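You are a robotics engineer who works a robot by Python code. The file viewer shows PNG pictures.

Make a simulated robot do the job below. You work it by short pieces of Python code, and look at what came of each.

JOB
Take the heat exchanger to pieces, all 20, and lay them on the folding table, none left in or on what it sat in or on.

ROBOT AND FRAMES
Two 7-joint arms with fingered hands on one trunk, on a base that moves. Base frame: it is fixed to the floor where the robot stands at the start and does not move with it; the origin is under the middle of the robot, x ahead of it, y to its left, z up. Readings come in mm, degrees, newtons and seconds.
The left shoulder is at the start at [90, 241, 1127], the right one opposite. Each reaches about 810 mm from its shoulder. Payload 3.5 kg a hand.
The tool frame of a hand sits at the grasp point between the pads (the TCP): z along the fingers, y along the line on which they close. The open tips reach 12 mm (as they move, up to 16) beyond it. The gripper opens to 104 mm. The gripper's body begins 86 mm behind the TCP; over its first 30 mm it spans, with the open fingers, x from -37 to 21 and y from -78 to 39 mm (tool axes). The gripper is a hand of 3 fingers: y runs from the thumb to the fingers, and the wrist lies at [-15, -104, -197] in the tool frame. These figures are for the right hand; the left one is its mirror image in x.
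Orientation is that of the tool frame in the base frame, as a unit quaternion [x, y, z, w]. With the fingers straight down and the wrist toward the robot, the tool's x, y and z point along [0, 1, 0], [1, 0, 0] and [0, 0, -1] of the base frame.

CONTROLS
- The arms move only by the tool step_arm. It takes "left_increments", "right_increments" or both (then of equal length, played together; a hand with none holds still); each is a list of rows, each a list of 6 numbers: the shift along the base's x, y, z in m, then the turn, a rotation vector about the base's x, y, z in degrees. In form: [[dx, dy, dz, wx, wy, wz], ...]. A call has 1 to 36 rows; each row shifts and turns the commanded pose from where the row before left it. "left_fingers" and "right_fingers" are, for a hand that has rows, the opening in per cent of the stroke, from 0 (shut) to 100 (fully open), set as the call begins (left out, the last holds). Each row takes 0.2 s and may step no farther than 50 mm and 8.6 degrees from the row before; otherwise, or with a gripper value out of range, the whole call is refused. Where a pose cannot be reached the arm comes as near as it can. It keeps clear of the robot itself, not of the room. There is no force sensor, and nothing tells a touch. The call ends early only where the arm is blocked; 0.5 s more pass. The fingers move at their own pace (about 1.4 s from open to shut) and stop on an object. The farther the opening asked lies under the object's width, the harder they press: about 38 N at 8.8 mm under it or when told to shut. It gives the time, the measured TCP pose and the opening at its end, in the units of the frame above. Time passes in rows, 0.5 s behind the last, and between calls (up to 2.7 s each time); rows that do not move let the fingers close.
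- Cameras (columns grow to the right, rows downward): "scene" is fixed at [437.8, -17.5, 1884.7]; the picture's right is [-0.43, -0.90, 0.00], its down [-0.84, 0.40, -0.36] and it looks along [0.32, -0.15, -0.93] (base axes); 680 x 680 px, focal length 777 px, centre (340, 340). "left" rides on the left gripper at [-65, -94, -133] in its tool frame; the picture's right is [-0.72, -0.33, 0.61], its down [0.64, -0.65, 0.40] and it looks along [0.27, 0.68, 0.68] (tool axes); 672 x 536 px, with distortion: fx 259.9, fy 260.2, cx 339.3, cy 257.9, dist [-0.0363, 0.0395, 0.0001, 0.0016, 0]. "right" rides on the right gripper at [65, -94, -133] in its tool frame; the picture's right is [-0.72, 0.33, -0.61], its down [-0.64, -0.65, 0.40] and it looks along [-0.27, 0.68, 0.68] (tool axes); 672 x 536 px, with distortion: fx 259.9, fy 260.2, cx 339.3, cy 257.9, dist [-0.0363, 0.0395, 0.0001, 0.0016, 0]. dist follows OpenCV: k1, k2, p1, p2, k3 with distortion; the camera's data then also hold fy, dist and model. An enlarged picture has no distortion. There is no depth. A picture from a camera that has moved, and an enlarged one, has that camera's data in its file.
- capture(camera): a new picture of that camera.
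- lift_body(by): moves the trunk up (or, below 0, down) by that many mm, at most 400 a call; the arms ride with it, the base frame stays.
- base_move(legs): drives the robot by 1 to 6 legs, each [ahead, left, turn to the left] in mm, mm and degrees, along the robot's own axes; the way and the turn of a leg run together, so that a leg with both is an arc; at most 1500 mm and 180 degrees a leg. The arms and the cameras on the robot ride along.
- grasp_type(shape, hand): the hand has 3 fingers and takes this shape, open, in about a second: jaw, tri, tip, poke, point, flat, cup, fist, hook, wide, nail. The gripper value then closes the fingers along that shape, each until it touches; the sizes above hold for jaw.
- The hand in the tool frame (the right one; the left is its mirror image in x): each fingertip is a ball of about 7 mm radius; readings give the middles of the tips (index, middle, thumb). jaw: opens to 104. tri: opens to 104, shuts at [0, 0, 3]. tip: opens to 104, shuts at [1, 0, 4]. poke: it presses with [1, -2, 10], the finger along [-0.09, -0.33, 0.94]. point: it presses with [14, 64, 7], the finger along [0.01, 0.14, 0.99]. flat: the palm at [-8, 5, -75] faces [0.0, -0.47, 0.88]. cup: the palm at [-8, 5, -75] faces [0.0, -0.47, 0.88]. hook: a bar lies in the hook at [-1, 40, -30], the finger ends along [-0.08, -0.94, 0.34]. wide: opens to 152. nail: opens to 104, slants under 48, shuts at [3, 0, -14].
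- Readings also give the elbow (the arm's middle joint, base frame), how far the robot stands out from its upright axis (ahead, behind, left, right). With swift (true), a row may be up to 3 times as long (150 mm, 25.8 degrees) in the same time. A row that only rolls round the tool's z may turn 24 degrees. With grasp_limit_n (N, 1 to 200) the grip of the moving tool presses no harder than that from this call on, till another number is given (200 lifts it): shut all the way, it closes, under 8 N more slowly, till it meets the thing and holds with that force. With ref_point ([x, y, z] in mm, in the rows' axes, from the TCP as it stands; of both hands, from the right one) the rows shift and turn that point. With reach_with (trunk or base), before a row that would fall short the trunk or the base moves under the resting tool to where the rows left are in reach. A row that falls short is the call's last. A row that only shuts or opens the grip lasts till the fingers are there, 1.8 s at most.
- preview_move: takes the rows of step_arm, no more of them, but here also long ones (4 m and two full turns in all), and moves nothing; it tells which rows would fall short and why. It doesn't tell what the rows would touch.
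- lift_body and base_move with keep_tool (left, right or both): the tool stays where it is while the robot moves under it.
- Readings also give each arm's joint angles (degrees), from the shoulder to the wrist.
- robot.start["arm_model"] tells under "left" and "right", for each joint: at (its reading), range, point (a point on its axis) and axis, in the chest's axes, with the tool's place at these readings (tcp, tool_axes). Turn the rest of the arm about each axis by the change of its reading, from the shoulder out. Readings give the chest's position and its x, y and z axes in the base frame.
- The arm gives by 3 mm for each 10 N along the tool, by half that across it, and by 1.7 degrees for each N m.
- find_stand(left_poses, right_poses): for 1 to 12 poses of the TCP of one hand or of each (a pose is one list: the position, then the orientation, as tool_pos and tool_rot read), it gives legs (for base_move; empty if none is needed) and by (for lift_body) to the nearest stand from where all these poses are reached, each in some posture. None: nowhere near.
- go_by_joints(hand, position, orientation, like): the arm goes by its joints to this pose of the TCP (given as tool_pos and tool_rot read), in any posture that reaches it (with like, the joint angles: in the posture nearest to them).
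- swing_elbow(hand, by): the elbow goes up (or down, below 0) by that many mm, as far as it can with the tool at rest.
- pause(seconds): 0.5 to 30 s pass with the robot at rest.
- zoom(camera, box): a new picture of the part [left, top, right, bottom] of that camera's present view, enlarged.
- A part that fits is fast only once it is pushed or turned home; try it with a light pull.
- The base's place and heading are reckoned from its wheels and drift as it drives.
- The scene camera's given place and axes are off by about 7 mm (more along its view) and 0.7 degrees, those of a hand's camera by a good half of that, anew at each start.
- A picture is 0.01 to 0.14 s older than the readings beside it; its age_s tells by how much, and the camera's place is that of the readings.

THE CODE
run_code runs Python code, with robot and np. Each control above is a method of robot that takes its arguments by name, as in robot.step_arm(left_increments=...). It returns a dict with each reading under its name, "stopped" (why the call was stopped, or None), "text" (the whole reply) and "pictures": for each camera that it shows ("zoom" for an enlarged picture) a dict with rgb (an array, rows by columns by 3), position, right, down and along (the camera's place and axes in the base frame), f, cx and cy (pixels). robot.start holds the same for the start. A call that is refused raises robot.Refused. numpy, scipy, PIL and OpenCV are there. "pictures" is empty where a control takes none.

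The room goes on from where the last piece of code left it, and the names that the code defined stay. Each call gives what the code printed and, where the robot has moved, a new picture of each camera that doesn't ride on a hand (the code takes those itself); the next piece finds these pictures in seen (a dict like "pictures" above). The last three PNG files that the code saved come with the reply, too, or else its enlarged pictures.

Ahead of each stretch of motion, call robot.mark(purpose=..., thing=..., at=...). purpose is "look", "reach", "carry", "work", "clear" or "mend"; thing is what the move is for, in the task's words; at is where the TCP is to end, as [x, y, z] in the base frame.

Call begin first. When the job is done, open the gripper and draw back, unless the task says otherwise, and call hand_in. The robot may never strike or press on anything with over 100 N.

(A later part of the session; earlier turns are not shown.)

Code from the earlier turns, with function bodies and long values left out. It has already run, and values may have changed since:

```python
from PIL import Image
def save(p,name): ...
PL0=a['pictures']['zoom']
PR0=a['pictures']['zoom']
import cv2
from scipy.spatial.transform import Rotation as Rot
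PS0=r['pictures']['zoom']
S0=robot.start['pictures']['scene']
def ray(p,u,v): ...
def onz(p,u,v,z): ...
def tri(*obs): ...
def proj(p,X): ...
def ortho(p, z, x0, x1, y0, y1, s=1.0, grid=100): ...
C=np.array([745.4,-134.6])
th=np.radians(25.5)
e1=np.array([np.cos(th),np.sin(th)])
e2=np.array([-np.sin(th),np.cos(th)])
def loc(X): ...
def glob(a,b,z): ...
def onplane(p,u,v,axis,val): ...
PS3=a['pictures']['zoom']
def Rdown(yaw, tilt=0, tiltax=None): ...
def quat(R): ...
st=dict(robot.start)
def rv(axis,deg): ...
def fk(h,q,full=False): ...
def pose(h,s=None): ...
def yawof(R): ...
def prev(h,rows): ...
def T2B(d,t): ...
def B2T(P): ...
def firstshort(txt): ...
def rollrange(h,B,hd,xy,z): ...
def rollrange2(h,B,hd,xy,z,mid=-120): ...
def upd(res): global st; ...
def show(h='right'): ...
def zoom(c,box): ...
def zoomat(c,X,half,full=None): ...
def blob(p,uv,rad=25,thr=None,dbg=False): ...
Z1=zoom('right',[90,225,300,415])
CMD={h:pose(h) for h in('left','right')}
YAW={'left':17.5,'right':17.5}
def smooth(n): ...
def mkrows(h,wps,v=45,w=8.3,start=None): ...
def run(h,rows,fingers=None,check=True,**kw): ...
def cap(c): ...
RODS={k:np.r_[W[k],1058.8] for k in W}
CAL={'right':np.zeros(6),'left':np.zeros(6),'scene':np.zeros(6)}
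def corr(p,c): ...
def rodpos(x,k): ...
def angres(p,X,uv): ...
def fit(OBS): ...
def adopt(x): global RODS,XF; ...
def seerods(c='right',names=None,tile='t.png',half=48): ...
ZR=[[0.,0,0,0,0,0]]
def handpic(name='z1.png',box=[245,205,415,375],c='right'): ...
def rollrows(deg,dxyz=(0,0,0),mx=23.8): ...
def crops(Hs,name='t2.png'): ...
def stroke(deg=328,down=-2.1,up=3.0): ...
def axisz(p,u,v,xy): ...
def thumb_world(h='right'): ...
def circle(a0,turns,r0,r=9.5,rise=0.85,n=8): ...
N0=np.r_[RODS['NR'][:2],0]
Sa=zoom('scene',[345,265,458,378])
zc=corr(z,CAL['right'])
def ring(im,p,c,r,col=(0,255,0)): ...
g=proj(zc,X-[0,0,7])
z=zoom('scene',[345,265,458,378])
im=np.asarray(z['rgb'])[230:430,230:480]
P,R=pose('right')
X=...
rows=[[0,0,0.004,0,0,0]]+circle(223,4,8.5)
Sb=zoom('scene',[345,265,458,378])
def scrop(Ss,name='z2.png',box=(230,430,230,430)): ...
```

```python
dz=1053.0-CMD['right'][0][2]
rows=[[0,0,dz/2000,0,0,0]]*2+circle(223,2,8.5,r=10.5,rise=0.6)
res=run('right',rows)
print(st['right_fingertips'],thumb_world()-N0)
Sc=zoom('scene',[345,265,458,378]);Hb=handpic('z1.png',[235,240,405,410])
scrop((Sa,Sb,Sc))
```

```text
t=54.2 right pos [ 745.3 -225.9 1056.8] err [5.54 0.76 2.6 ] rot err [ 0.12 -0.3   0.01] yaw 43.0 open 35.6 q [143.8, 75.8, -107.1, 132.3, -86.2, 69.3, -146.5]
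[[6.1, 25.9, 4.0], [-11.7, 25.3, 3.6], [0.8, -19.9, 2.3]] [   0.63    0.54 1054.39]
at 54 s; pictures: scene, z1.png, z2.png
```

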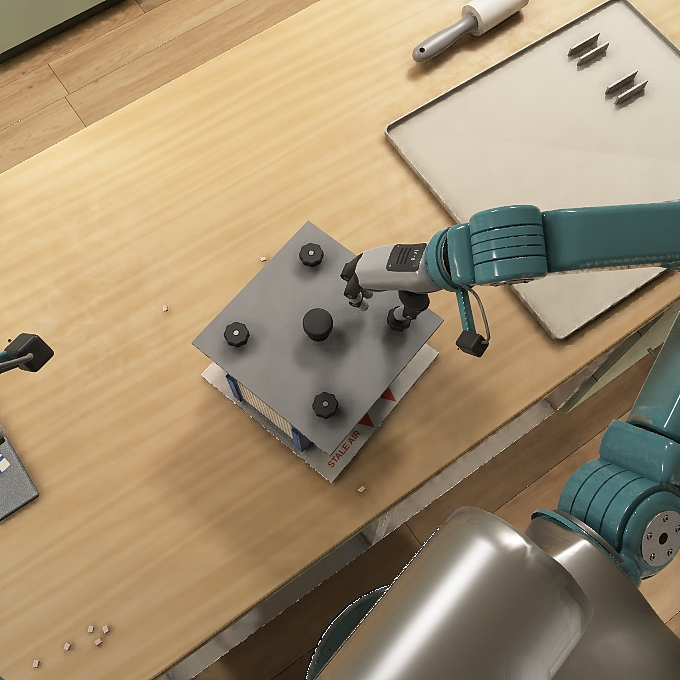

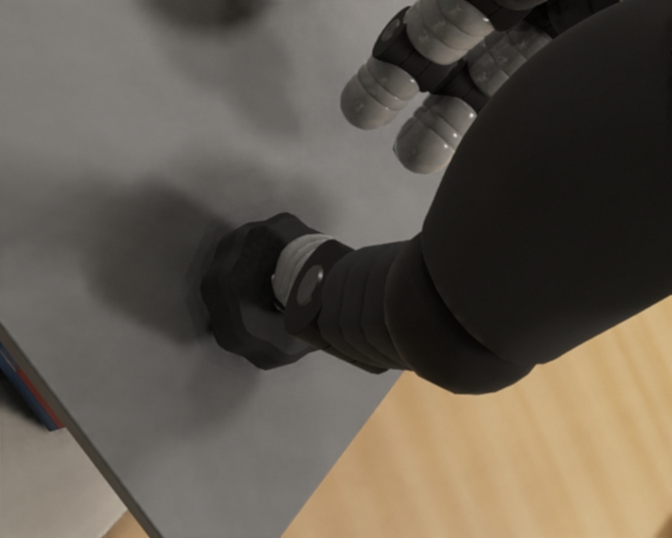

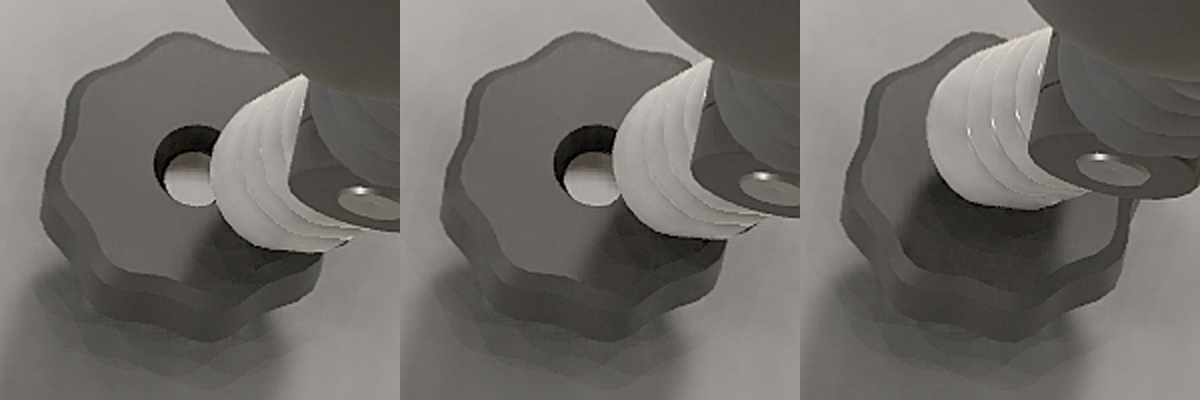

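```python
def holetop(S,c0,dbg=None):
    # top edge of the nut's dark bore in a 6x scene zoom; c0 = rod end pixel
    im=cv2.GaussianBlur(np.asarray(S['rgb']).astype(np.float32).mean(2),(0,0),0.8)
    x=int(round(c0[0]));y=int(round(c0[1]))
    col=im[:,x-4:x+7].mean(1);seg=col[y-75:y-8]
    g=np.diff(seg);i=int(np.argmin(g[:]))
    # darkest run: search upward from the darkest point
    j=int(np.argmin(seg));lo=seg[j];hi=np.median(seg[max(j-22,0):max(j-12,1)]);mid=(lo+hi)/2
    k=j
    while k>0 and seg[k]<mid: k-=1
    return y-75+k+(seg[k]-mid)/(seg[k]-seg[k+1]+1e-6),lo,hi
for S in (PS3,Sa,Sb): print(holetop(S,(327,320)))
bias=np.array([2.6,-0.2,0]);tgt=N0-bias
rows=mkrows('right',[(np.r_[CMD['right'][0][:2],1063],0),(np.r_[tgt[:2],1063],-8)])+rollrows(-190,(0,0,-3))+rollrows(-130,(0,0,-15.5))
run('right',rows,fingers=39)
def fwd(deg=328,up=3.4,h='right',lim=15):
    rows=[[0,0,0,0,0,1.5]]*2+rollrows(deg-3,(0,0,up))
    return run(h,rows,fingers=0,grasp_limit_n=lim)
def back(deg=328,down=-2.5,h='right',dxy=(0,0)):
    rows=[[dxy[0]/2000,dxy[1]/2000,0,0,0,-1.5]]*2+rollrows(-(deg-3),(0,0,down))
    return run(h,rows,fingers=38)
fwd()
Sd=zoom('scene',[345,265,458,378]);print(holetop(Sd,(327,320)),st['right_fingertips']);Hb=handpic()
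scrop((PS3,Sb,Sd))
```

```text
(np.float32(300.95407), np.float32(3.0193594), np.float32(62.456562))
(np.float32(292.34747), np.float32(2.419202), np.float32(57.645058))
(np.float32(292.28616), np.float32(2.1169705), np.float32(56.457016))
Traceback (most recent call last):
  File "code37", line 16, in <module>
    run('right',rows,fingers=39)
    ~~~^^^^^^^^^^^^^^^^^^^^^^^^^
  File "code16", line 25, in run
    res=upd(robot.step_arm(**a))
            ~~~~~~~~~~~~~~^^^^^
Refused: row 11 steps farther than a row can; nothing moved
at 54 s; pictures: scene
```

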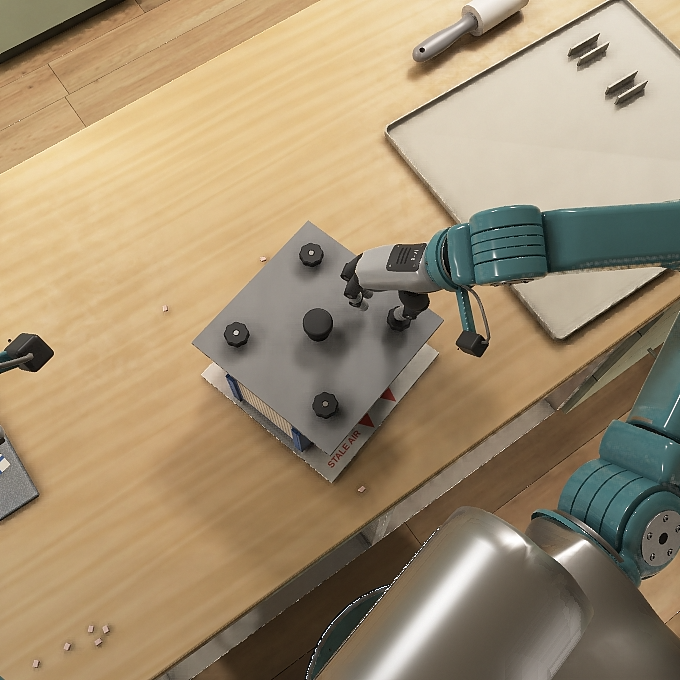

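```python
rows=mkrows('right',[(np.r_[CMD['right'][0][:2],1063],0),(np.r_[tgt[:2],1063],-8)])+rollrows(-304,(0,0,-4.5))+[[0,0,-0.007,0,0,-8.]]*2
run('right',rows,fingers=39)
def fwd(deg=328,up=3.4,h='right',lim=15):
    rows=[[0,0,0,0,0,1.5]]*2+rollrows(deg-3,(0,0,up))
    return run(h,rows,fingers=0,grasp_limit_n=lim)
def back(deg=328,down=-2.5,h='right',dxy=(0,0)):
    rows=[[dxy[0]/2000,dxy[1]/2000,0,0,0,-1.5]]*2+rollrows(-(deg-3),(0,0,down))
    return run(h,rows,fingers=38)
fwd()
Sd=zoom('scene',[345,265,458,378]);print(holetop(Sd,(327,320)),st['right_fingertips']);Hb=handpic()
scrop((PS3,Sb,Sd))
```

```text
t=58.2 right pos [ 729.1 -241.  1045.1] err [ 2.1  -1.76  0.6 ] rot err [ 0.11 -0.01  0.12] yaw -285.0 open 39.7 q [148.8, 79.1, -117.1, 124.6, -63.7, 65.2, 166.7]
t=61.9 right pos [ 729.8 -238.9 1047.5] err [ 2.8   0.34 -0.4 ] rot err [ 0.11 -0.05 -0.2 ] yaw 43.0 open 18.4 q [145.6, 79.8, -108.6, 135.8, -86.2, 70.3, -146.8]
(np.float32(285.72754), np.float32(2.7045805), np.float32(52.428474)) [[6.0, 17.8, 3.7], [-11.0, 14.9, 4.2], [-1.5, -18.0, 3.3]]
at 62 s; pictures: scene, z1.png, z2.png
```

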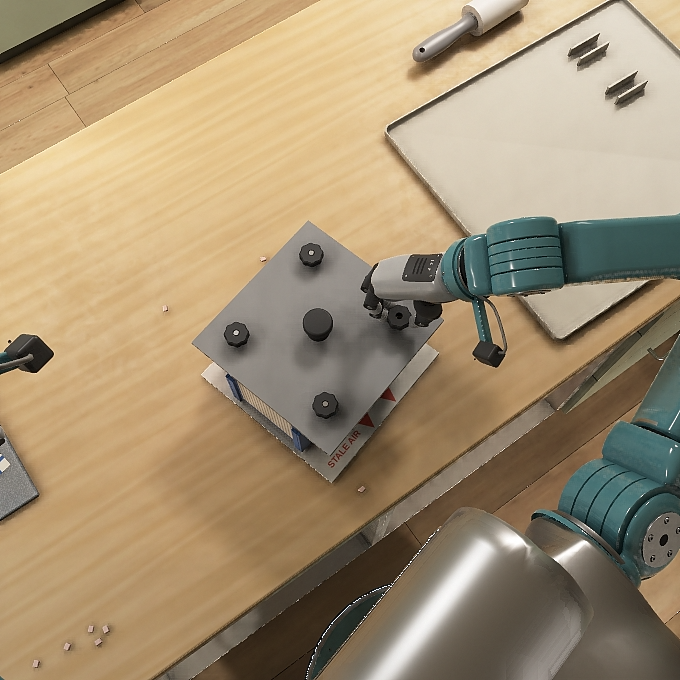

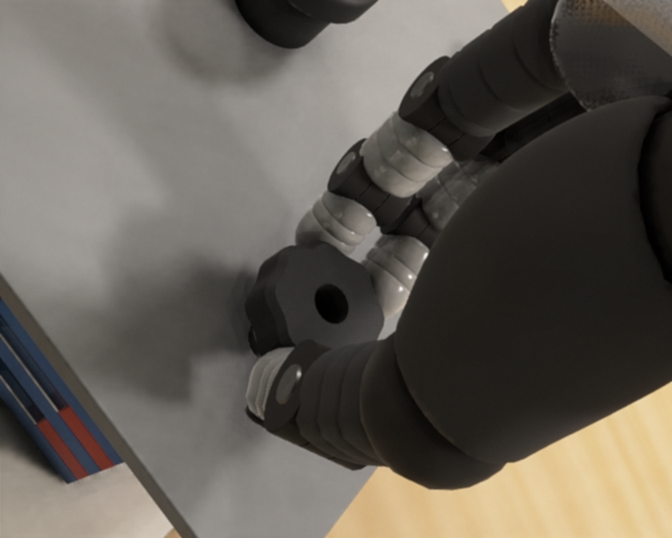

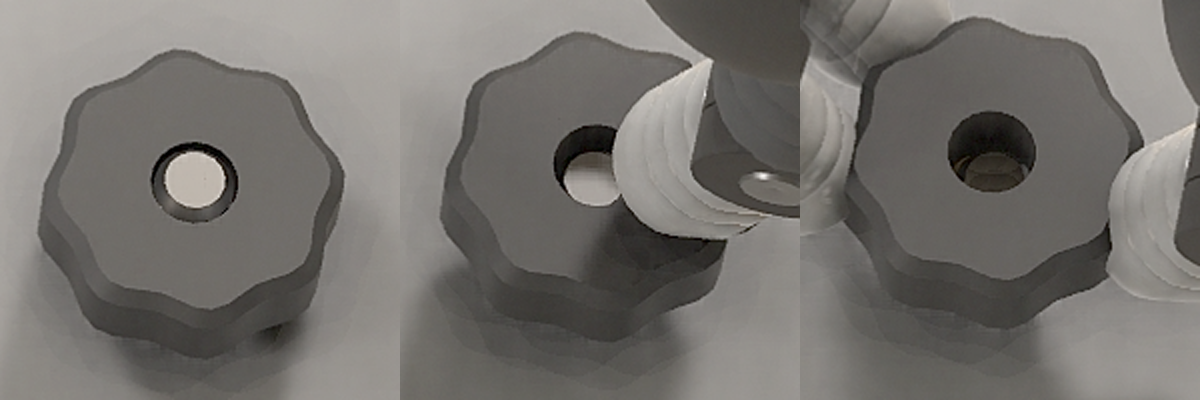

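```python
def sceneT():
    # start (scene) frame -> present odometry frame, from the rods
    dth=XF[3]-XF[25];Rz=Rot.from_euler('z',dth,degrees=True).as_matrix()
    t=np.r_[XF[:2],0]-Rz@np.r_[XF[23:25],0];return Rz,t
def tocur(p,c='scene'):
    q=corr(p,CAL[c]);Rz,t=sceneT()
    for k in('right','down','along'): q[k]=Rz@q[k]
    q['position']=Rz@q['position']+t;return q
SC=tocur(S0);S1=cap('scene');SC1=tocur(S1)
ZT=898.
fr=[onz(SC,*uv,ZT) for uv in [(200,645),(400,499),(600,355),(680,298)]];fa=[onz(SC,*uv,ZT) for uv in [(0,173),(170,85),(335,0)]]
print(np.array(fr),np.array(fa))
for pp in (fr,fa):
    pp=np.array(pp);print(np.degrees(np.arctan(-np.polyfit(pp[:,1],pp[:,0],1)[0])))
# crumbs seen by scene and by the left camera now
LFn=corr(cap('left'),CAL['left'])
za=zoom('scene',[20,600,130,680]);zb=zoom('left',[430,470,540,536]);zc_=zoom('left',[510,170,672,300])
save(za,'z1.png');save(zb,'z2.png');save(zc_,'z3.png')
```

```text
[[ 506.17  133.53  898.  ]
 [ 555.95 -161.48  898.  ]
 [ 610.45 -497.46  898.  ]
 [ 633.71 -645.07  898.  ]] [[1249.35  154.98  898.  ]
 [1289.69 -133.86  898.  ]
 [1332.11 -442.91  898.  ]]
9.302339939255848
7.87987016185702
at 62 s; pictures: z1.png, z2.png, z3.png
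```

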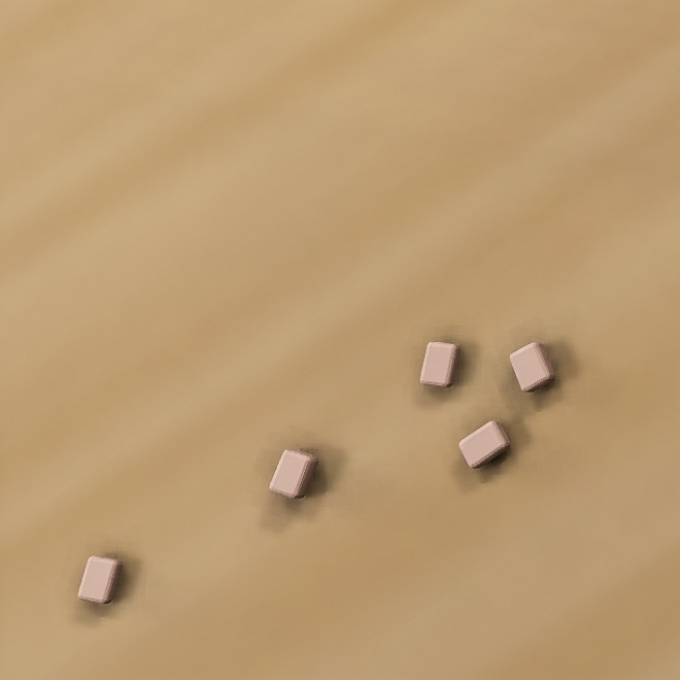

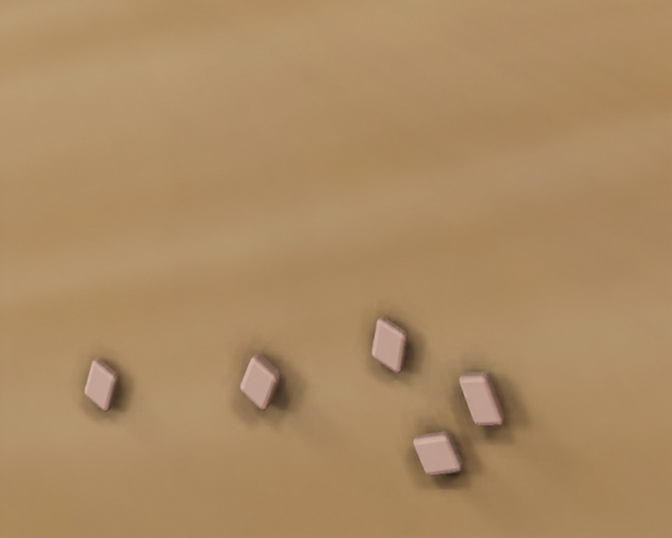

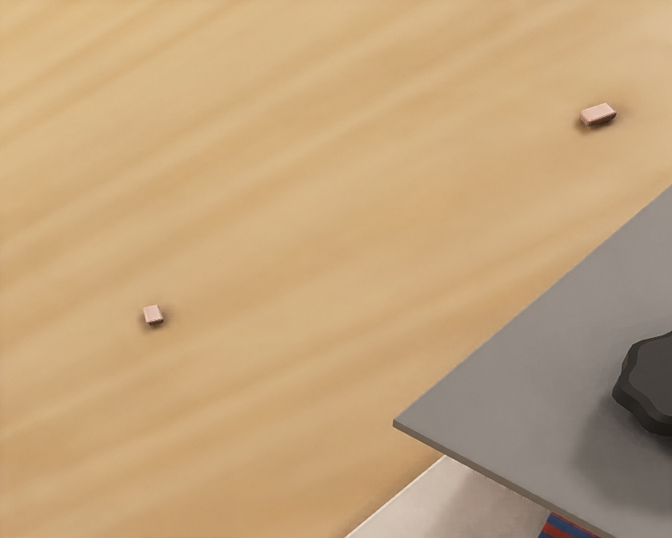

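```python
A=tocur(za);Bq=corr(zb,CAL['left']);Cq=corr(zc_,CAL['left'])
crumbs=[]
for a,b in (((98,579),(100,383)),((291,473),(259,381)),((438,364),(388,344)),((529,367),(480,398)),((483,443),(436,452))):
    X,e=tri((A,*a),(Bq,*b));print(X,e);crumbs.append(X)
zd=zoom('scene',[155,230,275,350]);D=tocur(zd);save(zd,'z1.png')
def pinkblobs(z):
    im=np.asarray(z['rgb']).astype(float);m=((im[...,2]/im[...,0]>0.72)&(im[...,1]/im[...,0]<0.88)&(im[...,0]>170)).astype(np.uint8)
    n,lab,stt,cen=cv2.connectedComponentsWithStats(m);return [(cen[i].round(1),stt[i,4]) for i in range(1,n) if 40<stt[i,4]<3000]
pb=pinkblobs(zd);print(pb)
for (a,_),b in zip(sorted(pb,key=lambda t:t[0][0]),((152,313),(598,111))):
    X,e=tri((D,*a),(Cq,*b));print(X,e);crumbs.append(X)
X,e=tri((tocur(PS0),435,654),(corr(Rr0,CAL['right']) if 0 else tocur(PL0,'left'),514,462),(tocur(PR0,'right'),135,451));print(X,e);crumbs.append(X)
print(tri((tocur(PS0),210,132),(corr(Z1,CAL['right']),402,18),(Cq,598,111)))
Image.fromarray(ortho(SC,ZT,450,1400,-950,450,0.8)).save('o1.png')
```

```text
[569.37 310.38 917.36] [0.41 0.41]
[571.14 271.57 918.03] [0.43 0.43]
[577.73 240.88 915.6 ] [0.56 0.56]
[569.58 225.2  915.78] [0.41 0.41]
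[560.59 237.82 915.72] [0.57 0.57]
code40:8: RuntimeWarning: invalid value encountered in divide
  im=np.asarray(z['rgb']).astype(float);m=((im[...,2]/im[...,0]>0.72)&(im[...,1]/im[...,0]<0.88)&(im[...,0]>170)).astype(np.uint8)
[(array([611.5, 161.9]), np.int32(507)), (array([ 56.7, 441. ]), np.int32(569))]
[939.43  12.33 888.44] [0.4 0.4]
[ 946.63 -142.49  896.9 ] [0.14 0.14]
[ 587.66 -123.13  902.54] [0.69 0.6  0.26]
(array([ 828.56,  -73.51, 1114.47]), array([42.01, 24.5 , 26.2 ]))
at 62 s; pictures: z1.png, o1.png
```

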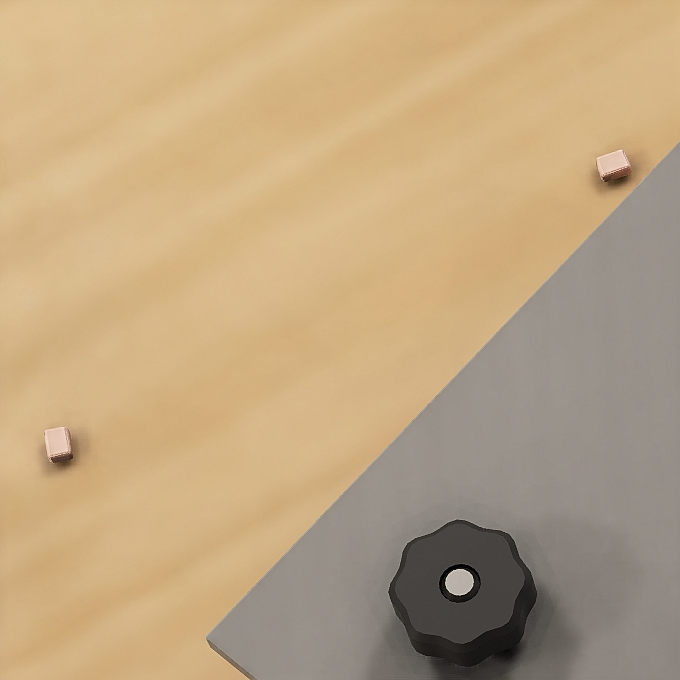

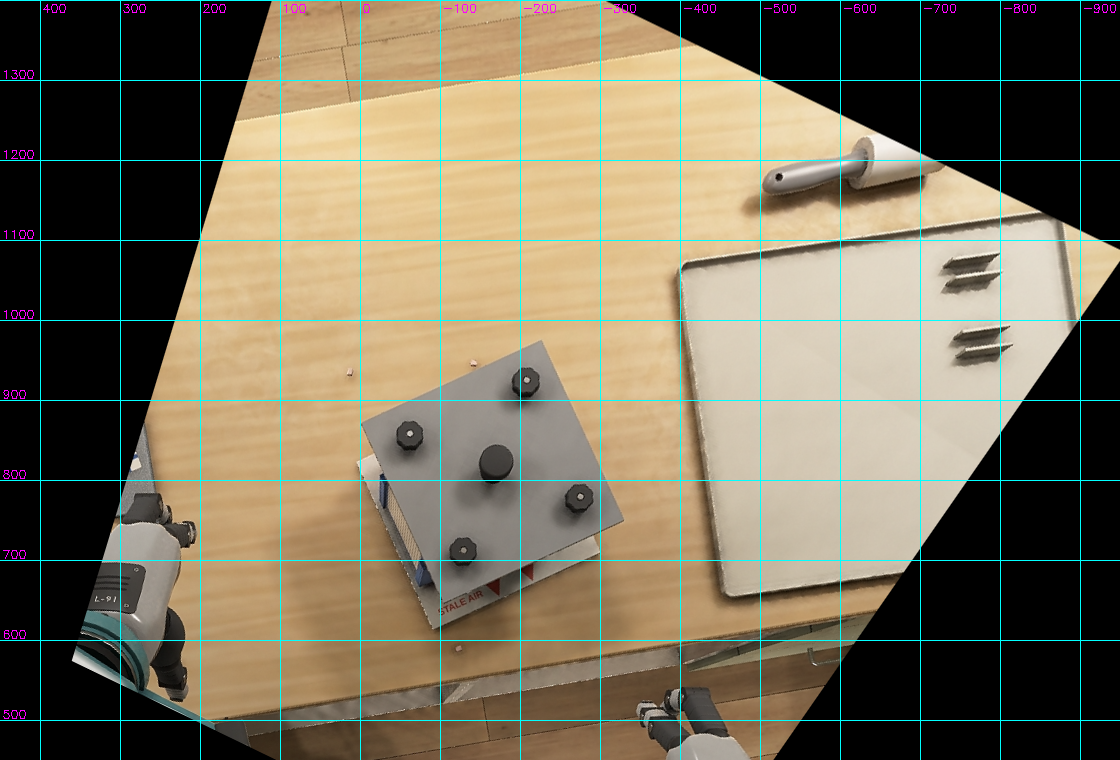

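```python
robot.mark(purpose='carry',thing='near right nut',at=[655,-290,917])
run('right',mkrows('right',[(CMD['right'][0]+[0,0,12],0,6),(CMD['right'][0]+[0,0,36],0,12)]))
print(st['right_fingertips'])
Hn=handpic();Rn=cap('right');save(Rn,'r.png')
ta=np.radians(8.8);nT=np.array([np.cos(ta),np.sin(ta)]);mT=np.array([-np.sin(ta),np.cos(ta)]);PT=np.array([553.,-160.])
def toT(p):
    q=dict(p);Rz=Rot.from_euler('z',-ta).as_matrix()
    for k in('right','down','along'): q[k]=Rz@q[k]
    q['position']=Rz@(q['position']-np.r_[PT,0]);return q
a=ortho(toT(SC),ZT,-50,800,-800,700,0.8);b=ortho(toT(LFn),ZT,-50,800,-800,700,0.8);c=ortho(toT(SC1),ZT,-50,800,-800,700,0.8)
a[:,:330]=b[:,:330]
Image.fromarray(a).save('o1.png')
```

```text
t=63.3 right pos [ 729.3 -239.5 1085.2] err [ 2.3  -0.26  1.3 ] rot err [ 0.06 -0.15 -0.1 ] yaw 43.0 open 18.7 q [148.2, 77.3, -104.3, 131.9, -80.3, 74.5, -148.1]
[[6.1, 18.1, 5.6], [-10.8, 15.8, 3.7], [-0.5, -18.1, 3.2]]
at 63 s; pictures: scene, z1.png, r.png, o1.png
```

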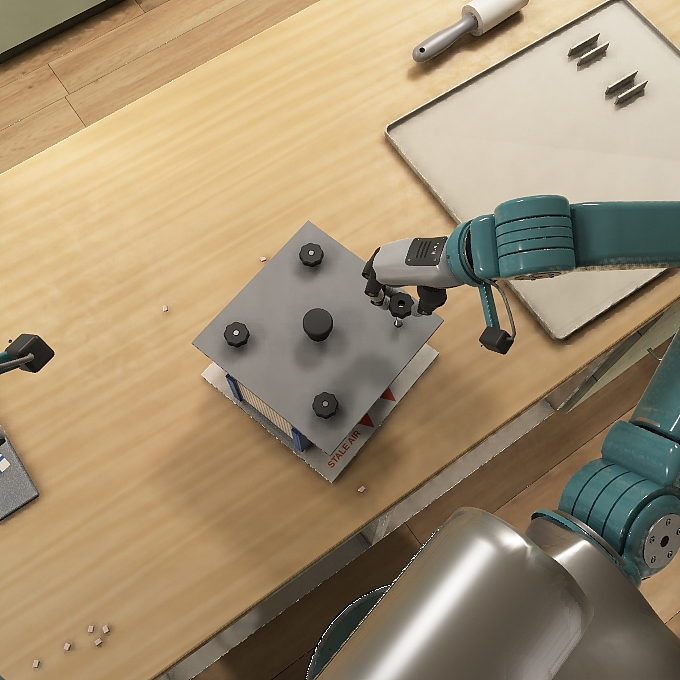

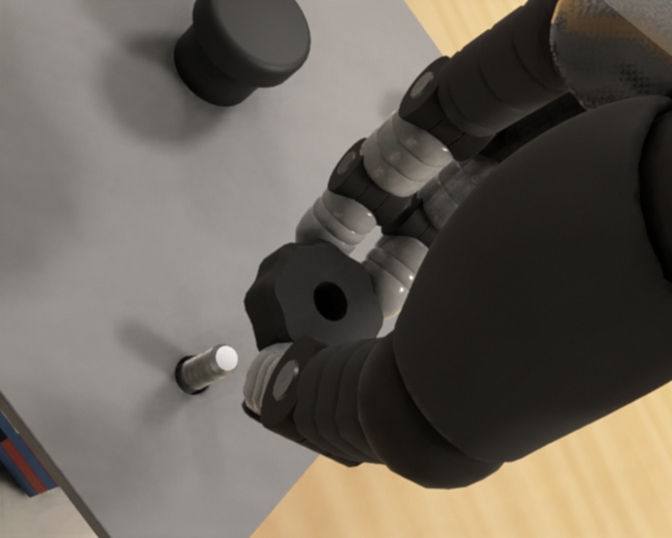

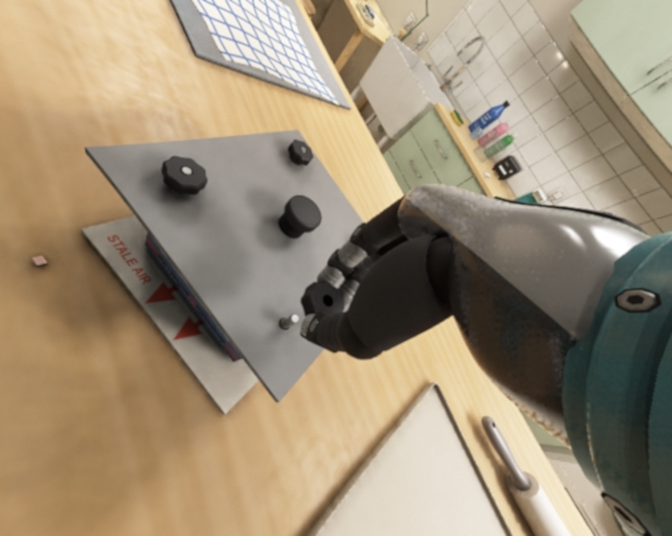

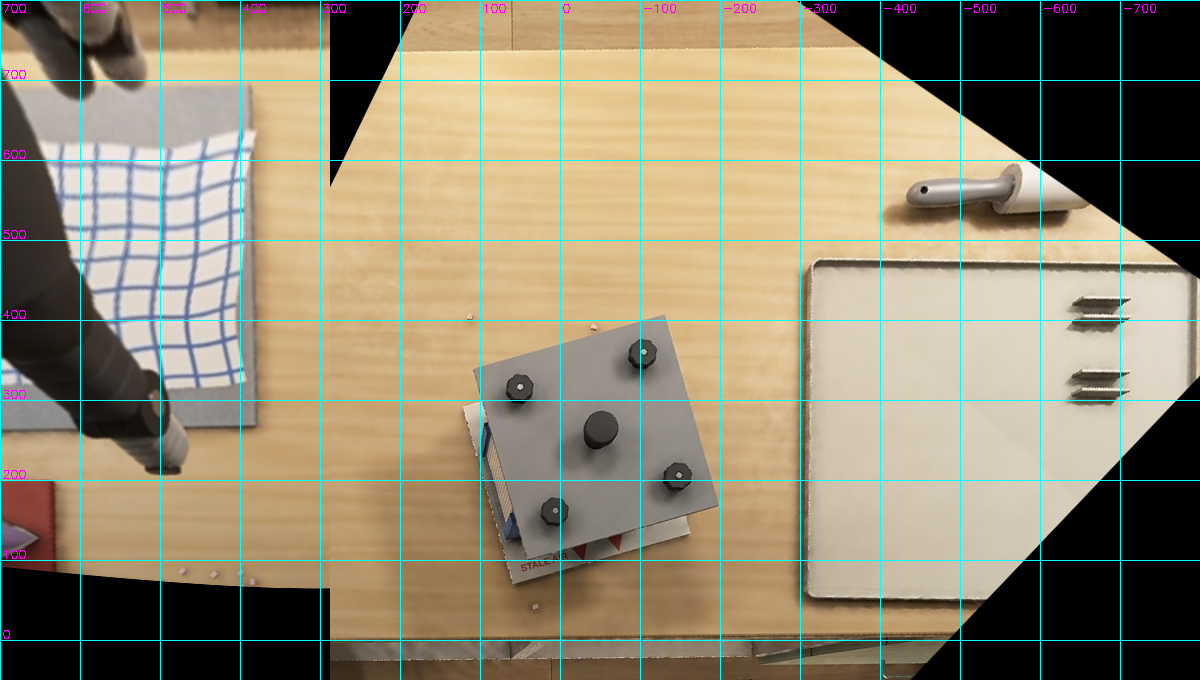

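```python
zq=zoom('right',[15,200,135,300]);zr=zoom('right',[170,330,290,430]);save(zq,'z1.png');save(zr,'z2.png')
zs=zoom('scene',[290,420,403,533]);save(zs,'z3.png')
print(pinkblobs(zq),pinkblobs(zs))
```

```text
code40:8: RuntimeWarning: divide by zero encountered in divide
  im=np.asarray(z['rgb']).astype(float);m=((im[...,2]/im[...,0]>0.72)&(im[...,1]/im[...,0]<0.88)&(im[...,0]>170)).astype(np.uint8)
[] [(array([ 4.4, 86.3]), np.int32(49))]
at 63 s; pictures: z1.png, z2.png, z3.png
```

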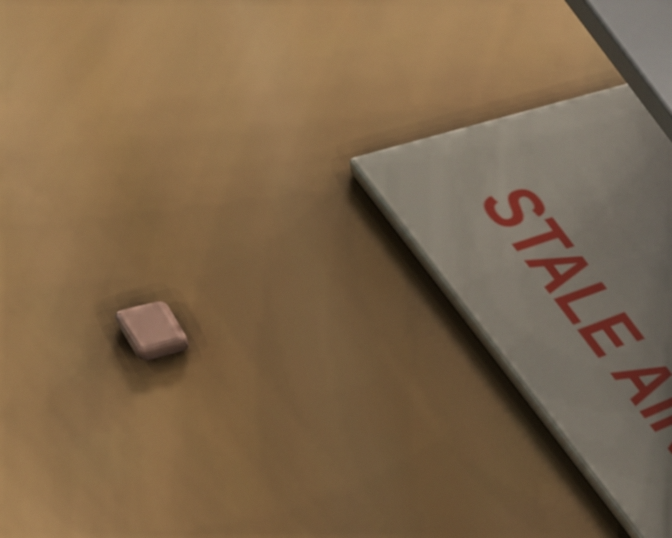

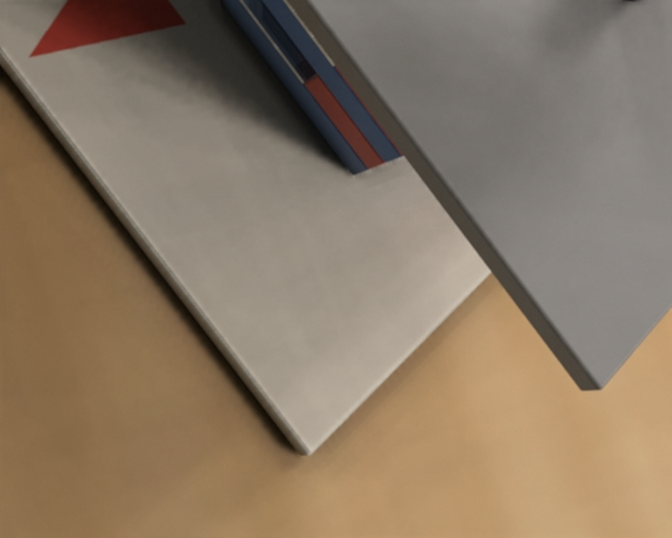

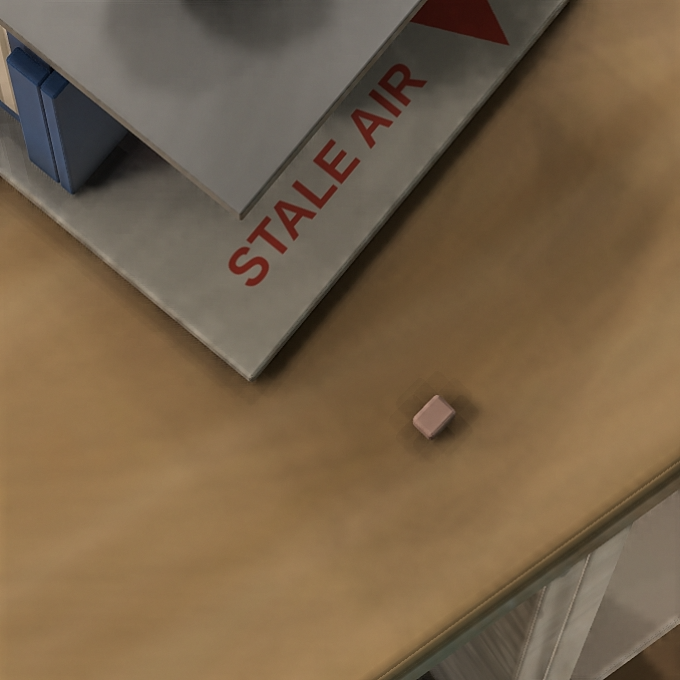

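```python
Q=corr(zq,CAL['right']);Rq=corr(zr,CAL['right']);Ss=tocur(zs);S3=tocur(PS3)
def setC():
    global C,e1,e2,th
    C=XF[:2].copy();th=np.radians(XF[3]);e1=np.array([np.cos(th),np.sin(th)]);e2=np.array([-np.sin(th),np.cos(th)])
setC()
for nm,ob in (('crumb',((Q,151,325),(Ss,433,414))),('baseNL',((Q,356,159),(Ss,251,376))),('baseNR',((Rq,309,450),(S3,565,532))),('lidNR',((Rq,601,389),(S3,596,330))),('arrow',((Rq,30,56),(tocur(PS0),511,457))),('A',((Q,490,205),(Ss,233,262)))):
    X,e=tri(*ob);print(nm,X,e,loc(X))
X=tri((Rq,601,389),(S3,596,330))[0];print('lid bottom',axisz(Rq,582,390,X[:2]))
for z_ in (903,905):
    X=onz(Rq,353,174,z_);print('stack corner',loc(X),[axisz(Rq,*uv,X[:2]) for uv in ((369,168),(385,162),(401,156))])
```

```text
crumb [ 588.07 -123.12  902.42] [0. 0.] [-148.66   95.95  902.42]
baseNL [612.46 -91.75 902.62] [0.35 0.35] [-113.35  114.18  902.62]
baseNR [ 707.93 -299.23  902.8 ] [0.81 0.81] [-113.81 -114.21  902.8 ]
lidNR [ 709.7  -291.3  1025.12] [0.43 0.43] [-108.87 -107.76 1025.12]
arrow [ 673.05 -215.01  900.44] [0.31 0.31] [-110.11  -23.13  900.44]
A [633.18 -99.68 902.48] [2.78 2.78] [-97.87  98.29 902.48]
lid bottom (np.float64(1020.4325454084683), np.float64(0.19047053298210123))
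stack corner [-78.41 -80.14 903.  ] [(np.float64(912.5801615429245), np.float64(0.018432961015411586)), (np.float64(921.7348622244888), np.float64(0.036047270336074494)), (np.float64(930.4918274043206), np.float64(0.052896279237945036))]
stack corner [-79.04 -79.89 905.  ] [(np.float64(914.5188673099483), np.float64(0.018315026239277853)), (np.float64(923.6149958730892), np.float64(0.03581663854803358)), (np.float64(932.31593366116), np.float64(0.05255784685884619))]
at 63 s; pictures: none, as the robot has not moved
```

```python
ZT=898.5
from scipy.interpolate import CubicSpline, PchipInterpolator
def path(h,pts_,dyaw=0.,v=45,w=8.3,rnd=40,yawspan=(0,1),slow_end=None,start=None,rotvec=None):
    """polyline with rounded corners, near-constant speed, eased ends; the turn is spread over yawspan of the rows"""
    P=[np.array(start if start is not None else CMD[h][0],float)]+[np.array(p,float) for p in pts_]
    dense=[P[0]]
    for i in range(1,len(P)-1):
        a,b,c=P[i-1],P[i],P[i+1];r_=rnd[i-1] if hasattr(rnd,'__len__') else rnd
        la,lc=np.linalg.norm(b-a),np.linalg.norm(c-b)
        ra=min(r_,la*(0.5 if i>1 else 1));rc=min(r_,lc*(0.5 if i<len(P)-2 else 1))
        p0=b-(b-a)/la*ra;p2=b+(c-b)/lc*rc
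        for t in np.linspace(0,1,12): dense.append((1-t)**2*p0+2*t*(1-t)*b+t*t*p2)
    dense.append(P[-1]);dense=np.array(dense)
    s_=np.r_[0,np.cumsum(np.linalg.norm(np.diff(dense,axis=0),axis=1))];Ltot=s_[-1]
    rot=np.array([0,0,dyaw],float) if rotvec is None else np.array(rotvec,float)
    n=max(2,int(np.ceil(Ltot/v+0.9)))
    while True:
        wts=np.ones(n);wts[0]=0.6;wts[-1]=0.45
        f=np.r_[0,np.cumsum(wts)/wts.sum()]
        g=np.clip((np.arange(n+1)/n-yawspan[0])/(yawspan[1]-yawspan[0]),0,1)
        if np.max(np.diff(g))*np.linalg.norm(rot)<=w and np.max(np.diff(f))*Ltot<=49.5: break
        n+=1
    X=np.stack([np.interp(f*Ltot,s_,dense[:,k]) for k in range(3)],1)
    return [[*map(float,(X[i+1]-X[i])/1000),*map(float,(g[i+1]-g[i])*rot)] for i in range(n)]
def down(dz,n=2): return [[0,0,-dz/n/1000,0,0,0]]*n
NUTSPOT=[T2B(329,174),T2B(286,182),T2B(243,172),T2B(200,161)]
p=NUTSPOT[0]
robot.mark(purpose='carry',thing='near right nut',at=[*map(float,p),915])
rows=path('right',[[*p,1090],[*p,930]],dyaw=-88,rnd=45,yawspan=(0,0.85))
run('right',rows)
save(cap('right'),'r.png');handpic()
```

```text
t=66.6 right pos [850.7  63.1 929.5] err [-0.81  0.82 -0.5 ] rot err [ 0.11  0.04 -0.04] yaw -45.0 open 18.7 q [105.1, -14.5, -99.9, 41.5, -112.4, 102.6, -64.8]
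at 67 s; pictures: scene, r.png, z1.png
```

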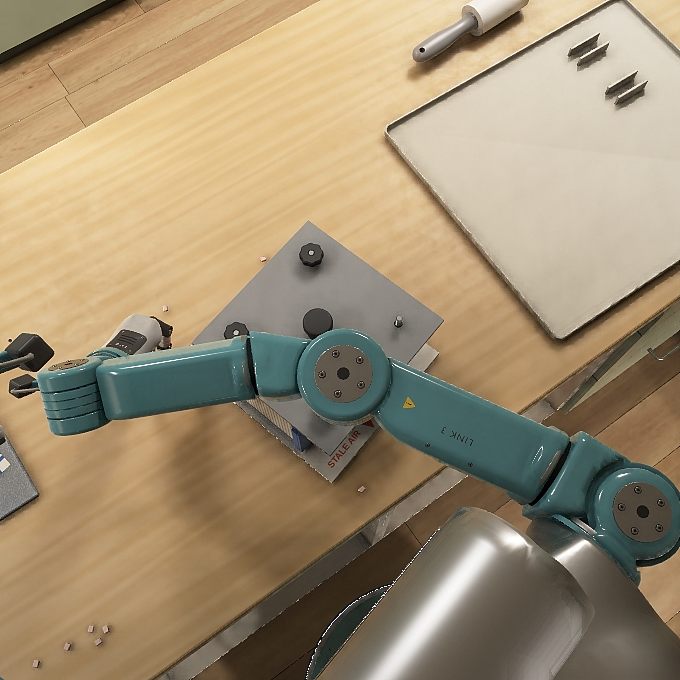

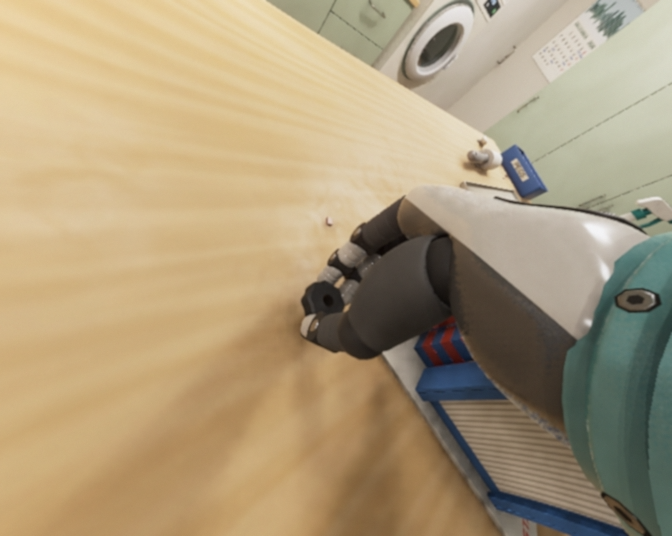

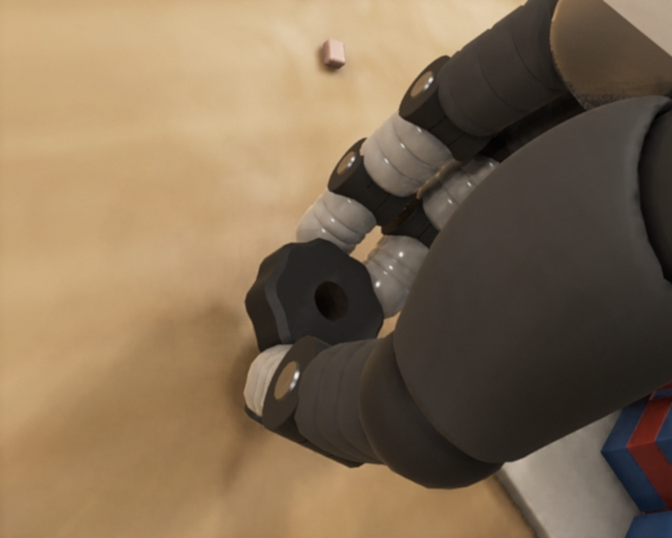

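```python
print(st['right_elbow'],st['chest position'])
z=zoom('right',[245,205,415,375])
print(tri((corr(z,CAL['right']),333,50),(D,56.7,439)))
zF=zoom('right',[380,300,640,536]);save(zF,'z1.png');zFc=corr(zF,CAL['right'])
```

```text
[656.6, -133.3, 1143.3] [326.4, -92.8, 1132.4]
(array([935.2 ,  11.73, 898.11]), array([0.33, 0.33]))
at 67 s; pictures: z1.png
```

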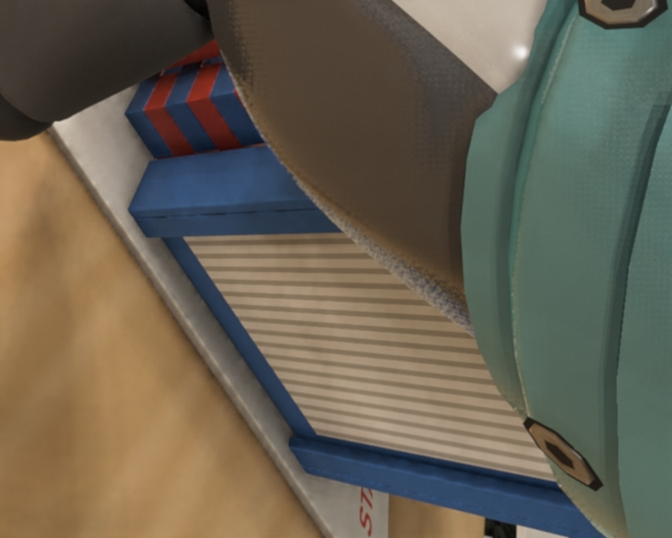

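```python
print('base FL corner z',axisz(zFc,54,122,glob(113.7,114.2,0)[:2]),'stack',axisz(zFc,126,113,glob(80,80,0)[:2]))
for uv in ((130,209),(133,216),(146,236),(152,160),(163,237),(186,238),(290,440),(292,448),(303,470),(292,434)):
    print(uv,loc(onz(zFc,*uv,902.7)))
run('right',[[0,0,-0.008,0,0,0],[0,0,-0.005,0,0,0],[0,0,-0.004,0,0,0]])
handpic();print(st['right_fingertips'])
```

```text
base FL corner z (np.float64(907.7293037306106), np.float64(9.95879937716353)) stack (np.float64(904.7130565753995), np.float64(1.0258524083634617))
(130, 209) [ 56.88 107.23 902.7 ]
(133, 216) [ 54.4  107.99 902.7 ]
(146, 236) [ 45.51 108.21 902.7 ]
(152, 160) [ 56.77  81.09 902.7 ]
(163, 237) [ 37.96 100.93 902.7 ]
(186, 238) [ 27.2   90.39 902.7 ]
(290, 440) [-51.7  105.44 902.7 ]
(292, 448) [-53.47 106.95 902.7 ]
(303, 470) [-61.45 108.65 902.7 ]
(292, 434) [-52.39 102.72 902.7 ]
t=67.5 right pos [851.4  63.5 915.1] err [-0.11  1.22  2.1 ] rot err [ 0.04 -0.11 -0.04] yaw -45.0 open 18.8 q [103.5, -15.0, -100.7, 40.6, -113.0, 101.3, -64.3]
[[5.8, 17.8, 3.4], [-10.6, 15.0, 2.5], [-0.5, -18.1, 3.2]]
at 67 s; pictures: scene, z1.png
```

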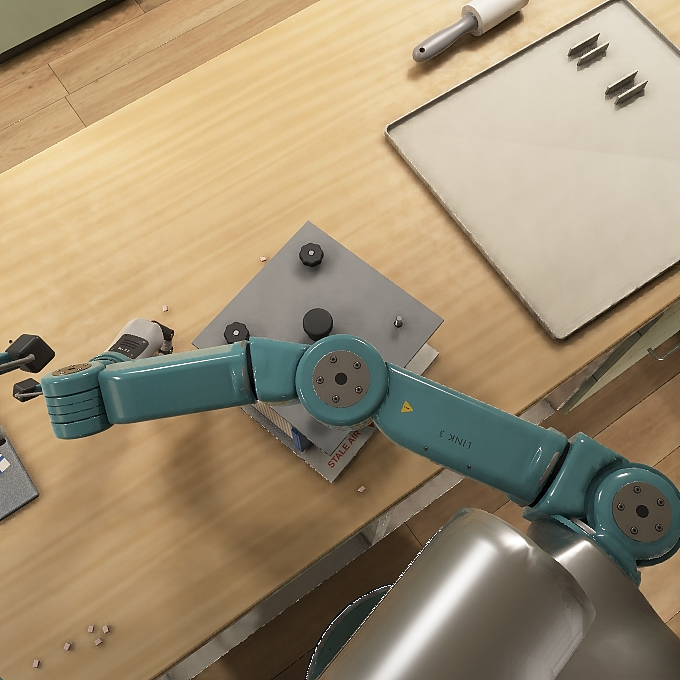

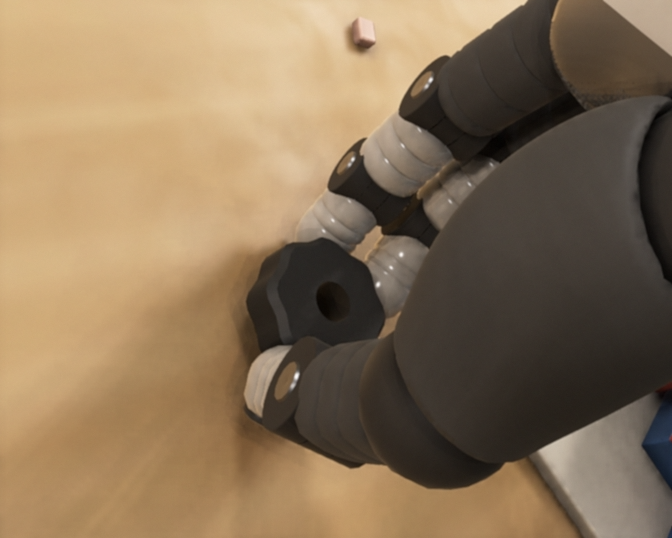

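```python
def tonut(k,yaw0,bias=(2.0,0,0),zabove=1066,early=-40):
    tgt=RODS[k][:2]-bias[:2];P=CMD['right'][0]
    r1=path('right',[[P[0],P[1],1085],[*tgt,1085],[*tgt,zabove]],dyaw=early,rnd=[40,15],yawspan=(0.45,1))
    return r1+rollrows(yaw0-YAW['right']-early)
robot.mark(purpose='clear',thing='near right nut',at=[851,63,1085])
run('right',ZR,fingers=38,check=False)
robot.mark(purpose='reach',thing='near left nut',at=[*map(float,RODS['NL'][:2]),1041])
for y0 in (-255,-265,-275):
    print(y0,prev('right',tonut('NL',y0))[:200])
```

```text
t=69.2 right pos [852.   63.3 913.2] err [0.49 1.02 0.2 ] rot err [ 0.11  0.04 -0.04] yaw -45.0 open 39.3 q [103.4, -14.9, -100.8, 40.7, -112.9, 101.2, -64.3]
-255 every row is in reach
right fingertips at the last pose, as now bent (base frame): [[658.0, -89.0, 1062.0], [675.0, -85.0, 1062.0], [678.0, -141.0, 1063.0]]
-265 every row is in reach
right fingertips at the last pose, as now bent (base frame): [[663.0, -88.0, 1062.0], [680.0, -86.0, 1062.0], [674.0, -142.0, 1063.0]]
-275 every row is in reach
right fingertips at the last pose, as now bent (base frame): [[667.0, -86.0, 1062.0], [684.0, -88.0, 1062.0], [669.0, -142.0, 1063.0]]
at 69 s; pictures: scene
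```

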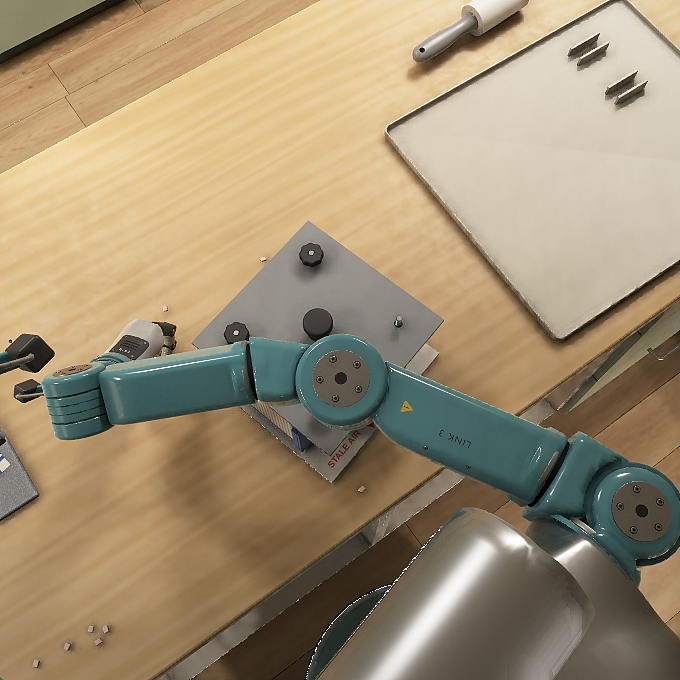

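```python
P=CMD['right'][0];tgt=RODS['NL'][:2]-[2.0,0]
rows=path('right',[[P[0],P[1],1045],[805,22,1066],[*tgt,1066]],dyaw=-40,rnd=[20,20],yawspan=(0.5,1))+rollrows(-272+45+40)
run('right',rows)
o=seerods(names=['NL','NR']);
z=zoom('scene',[100,270,260,430]);save(z,'z2.png')
for y in (60,70,80,90): print(y,prev('right',down(25)+rollrows(y-YAW['right']))[:130])
```

```text
t=73.4 right pos [ 671.  -114.7 1065.4] err [ 1.36 -0.58 -0.6 ] rot err [ 0.11 -0.   -0.36] yaw -272.0 open 38.8 q [160.9, 49.6, -130.5, 126.9, -47.1, 42.2, 165.5]
NL (array([ 670.46, -112.84, 1041.04]), array([-1.17,  1.28,  0.  ]))
60 every row is in reach
right fingertips at the last pose, as now bent (base frame): [[680.0, -88.0, 1037.0], [694.0, -96.0, 1037.0]
70 every row is in reach
right fingertips at the last pose, as now bent (base frame): [[675.0, -87.0, 1037.0], [691.0, -92.0, 1037.0]
80 every row is in reach
right fingertips at the last pose, as now bent (base frame): [[670.0, -86.0, 1037.0], [687.0, -89.0, 1037.0]
90 every row is in reach
right fingertips at the last pose, as now bent (base frame): [[665.0, -87.0, 1037.0], [682.0, -87.0, 1037.0]
at 73 s; pictures: scene, t.png, z2.png
```

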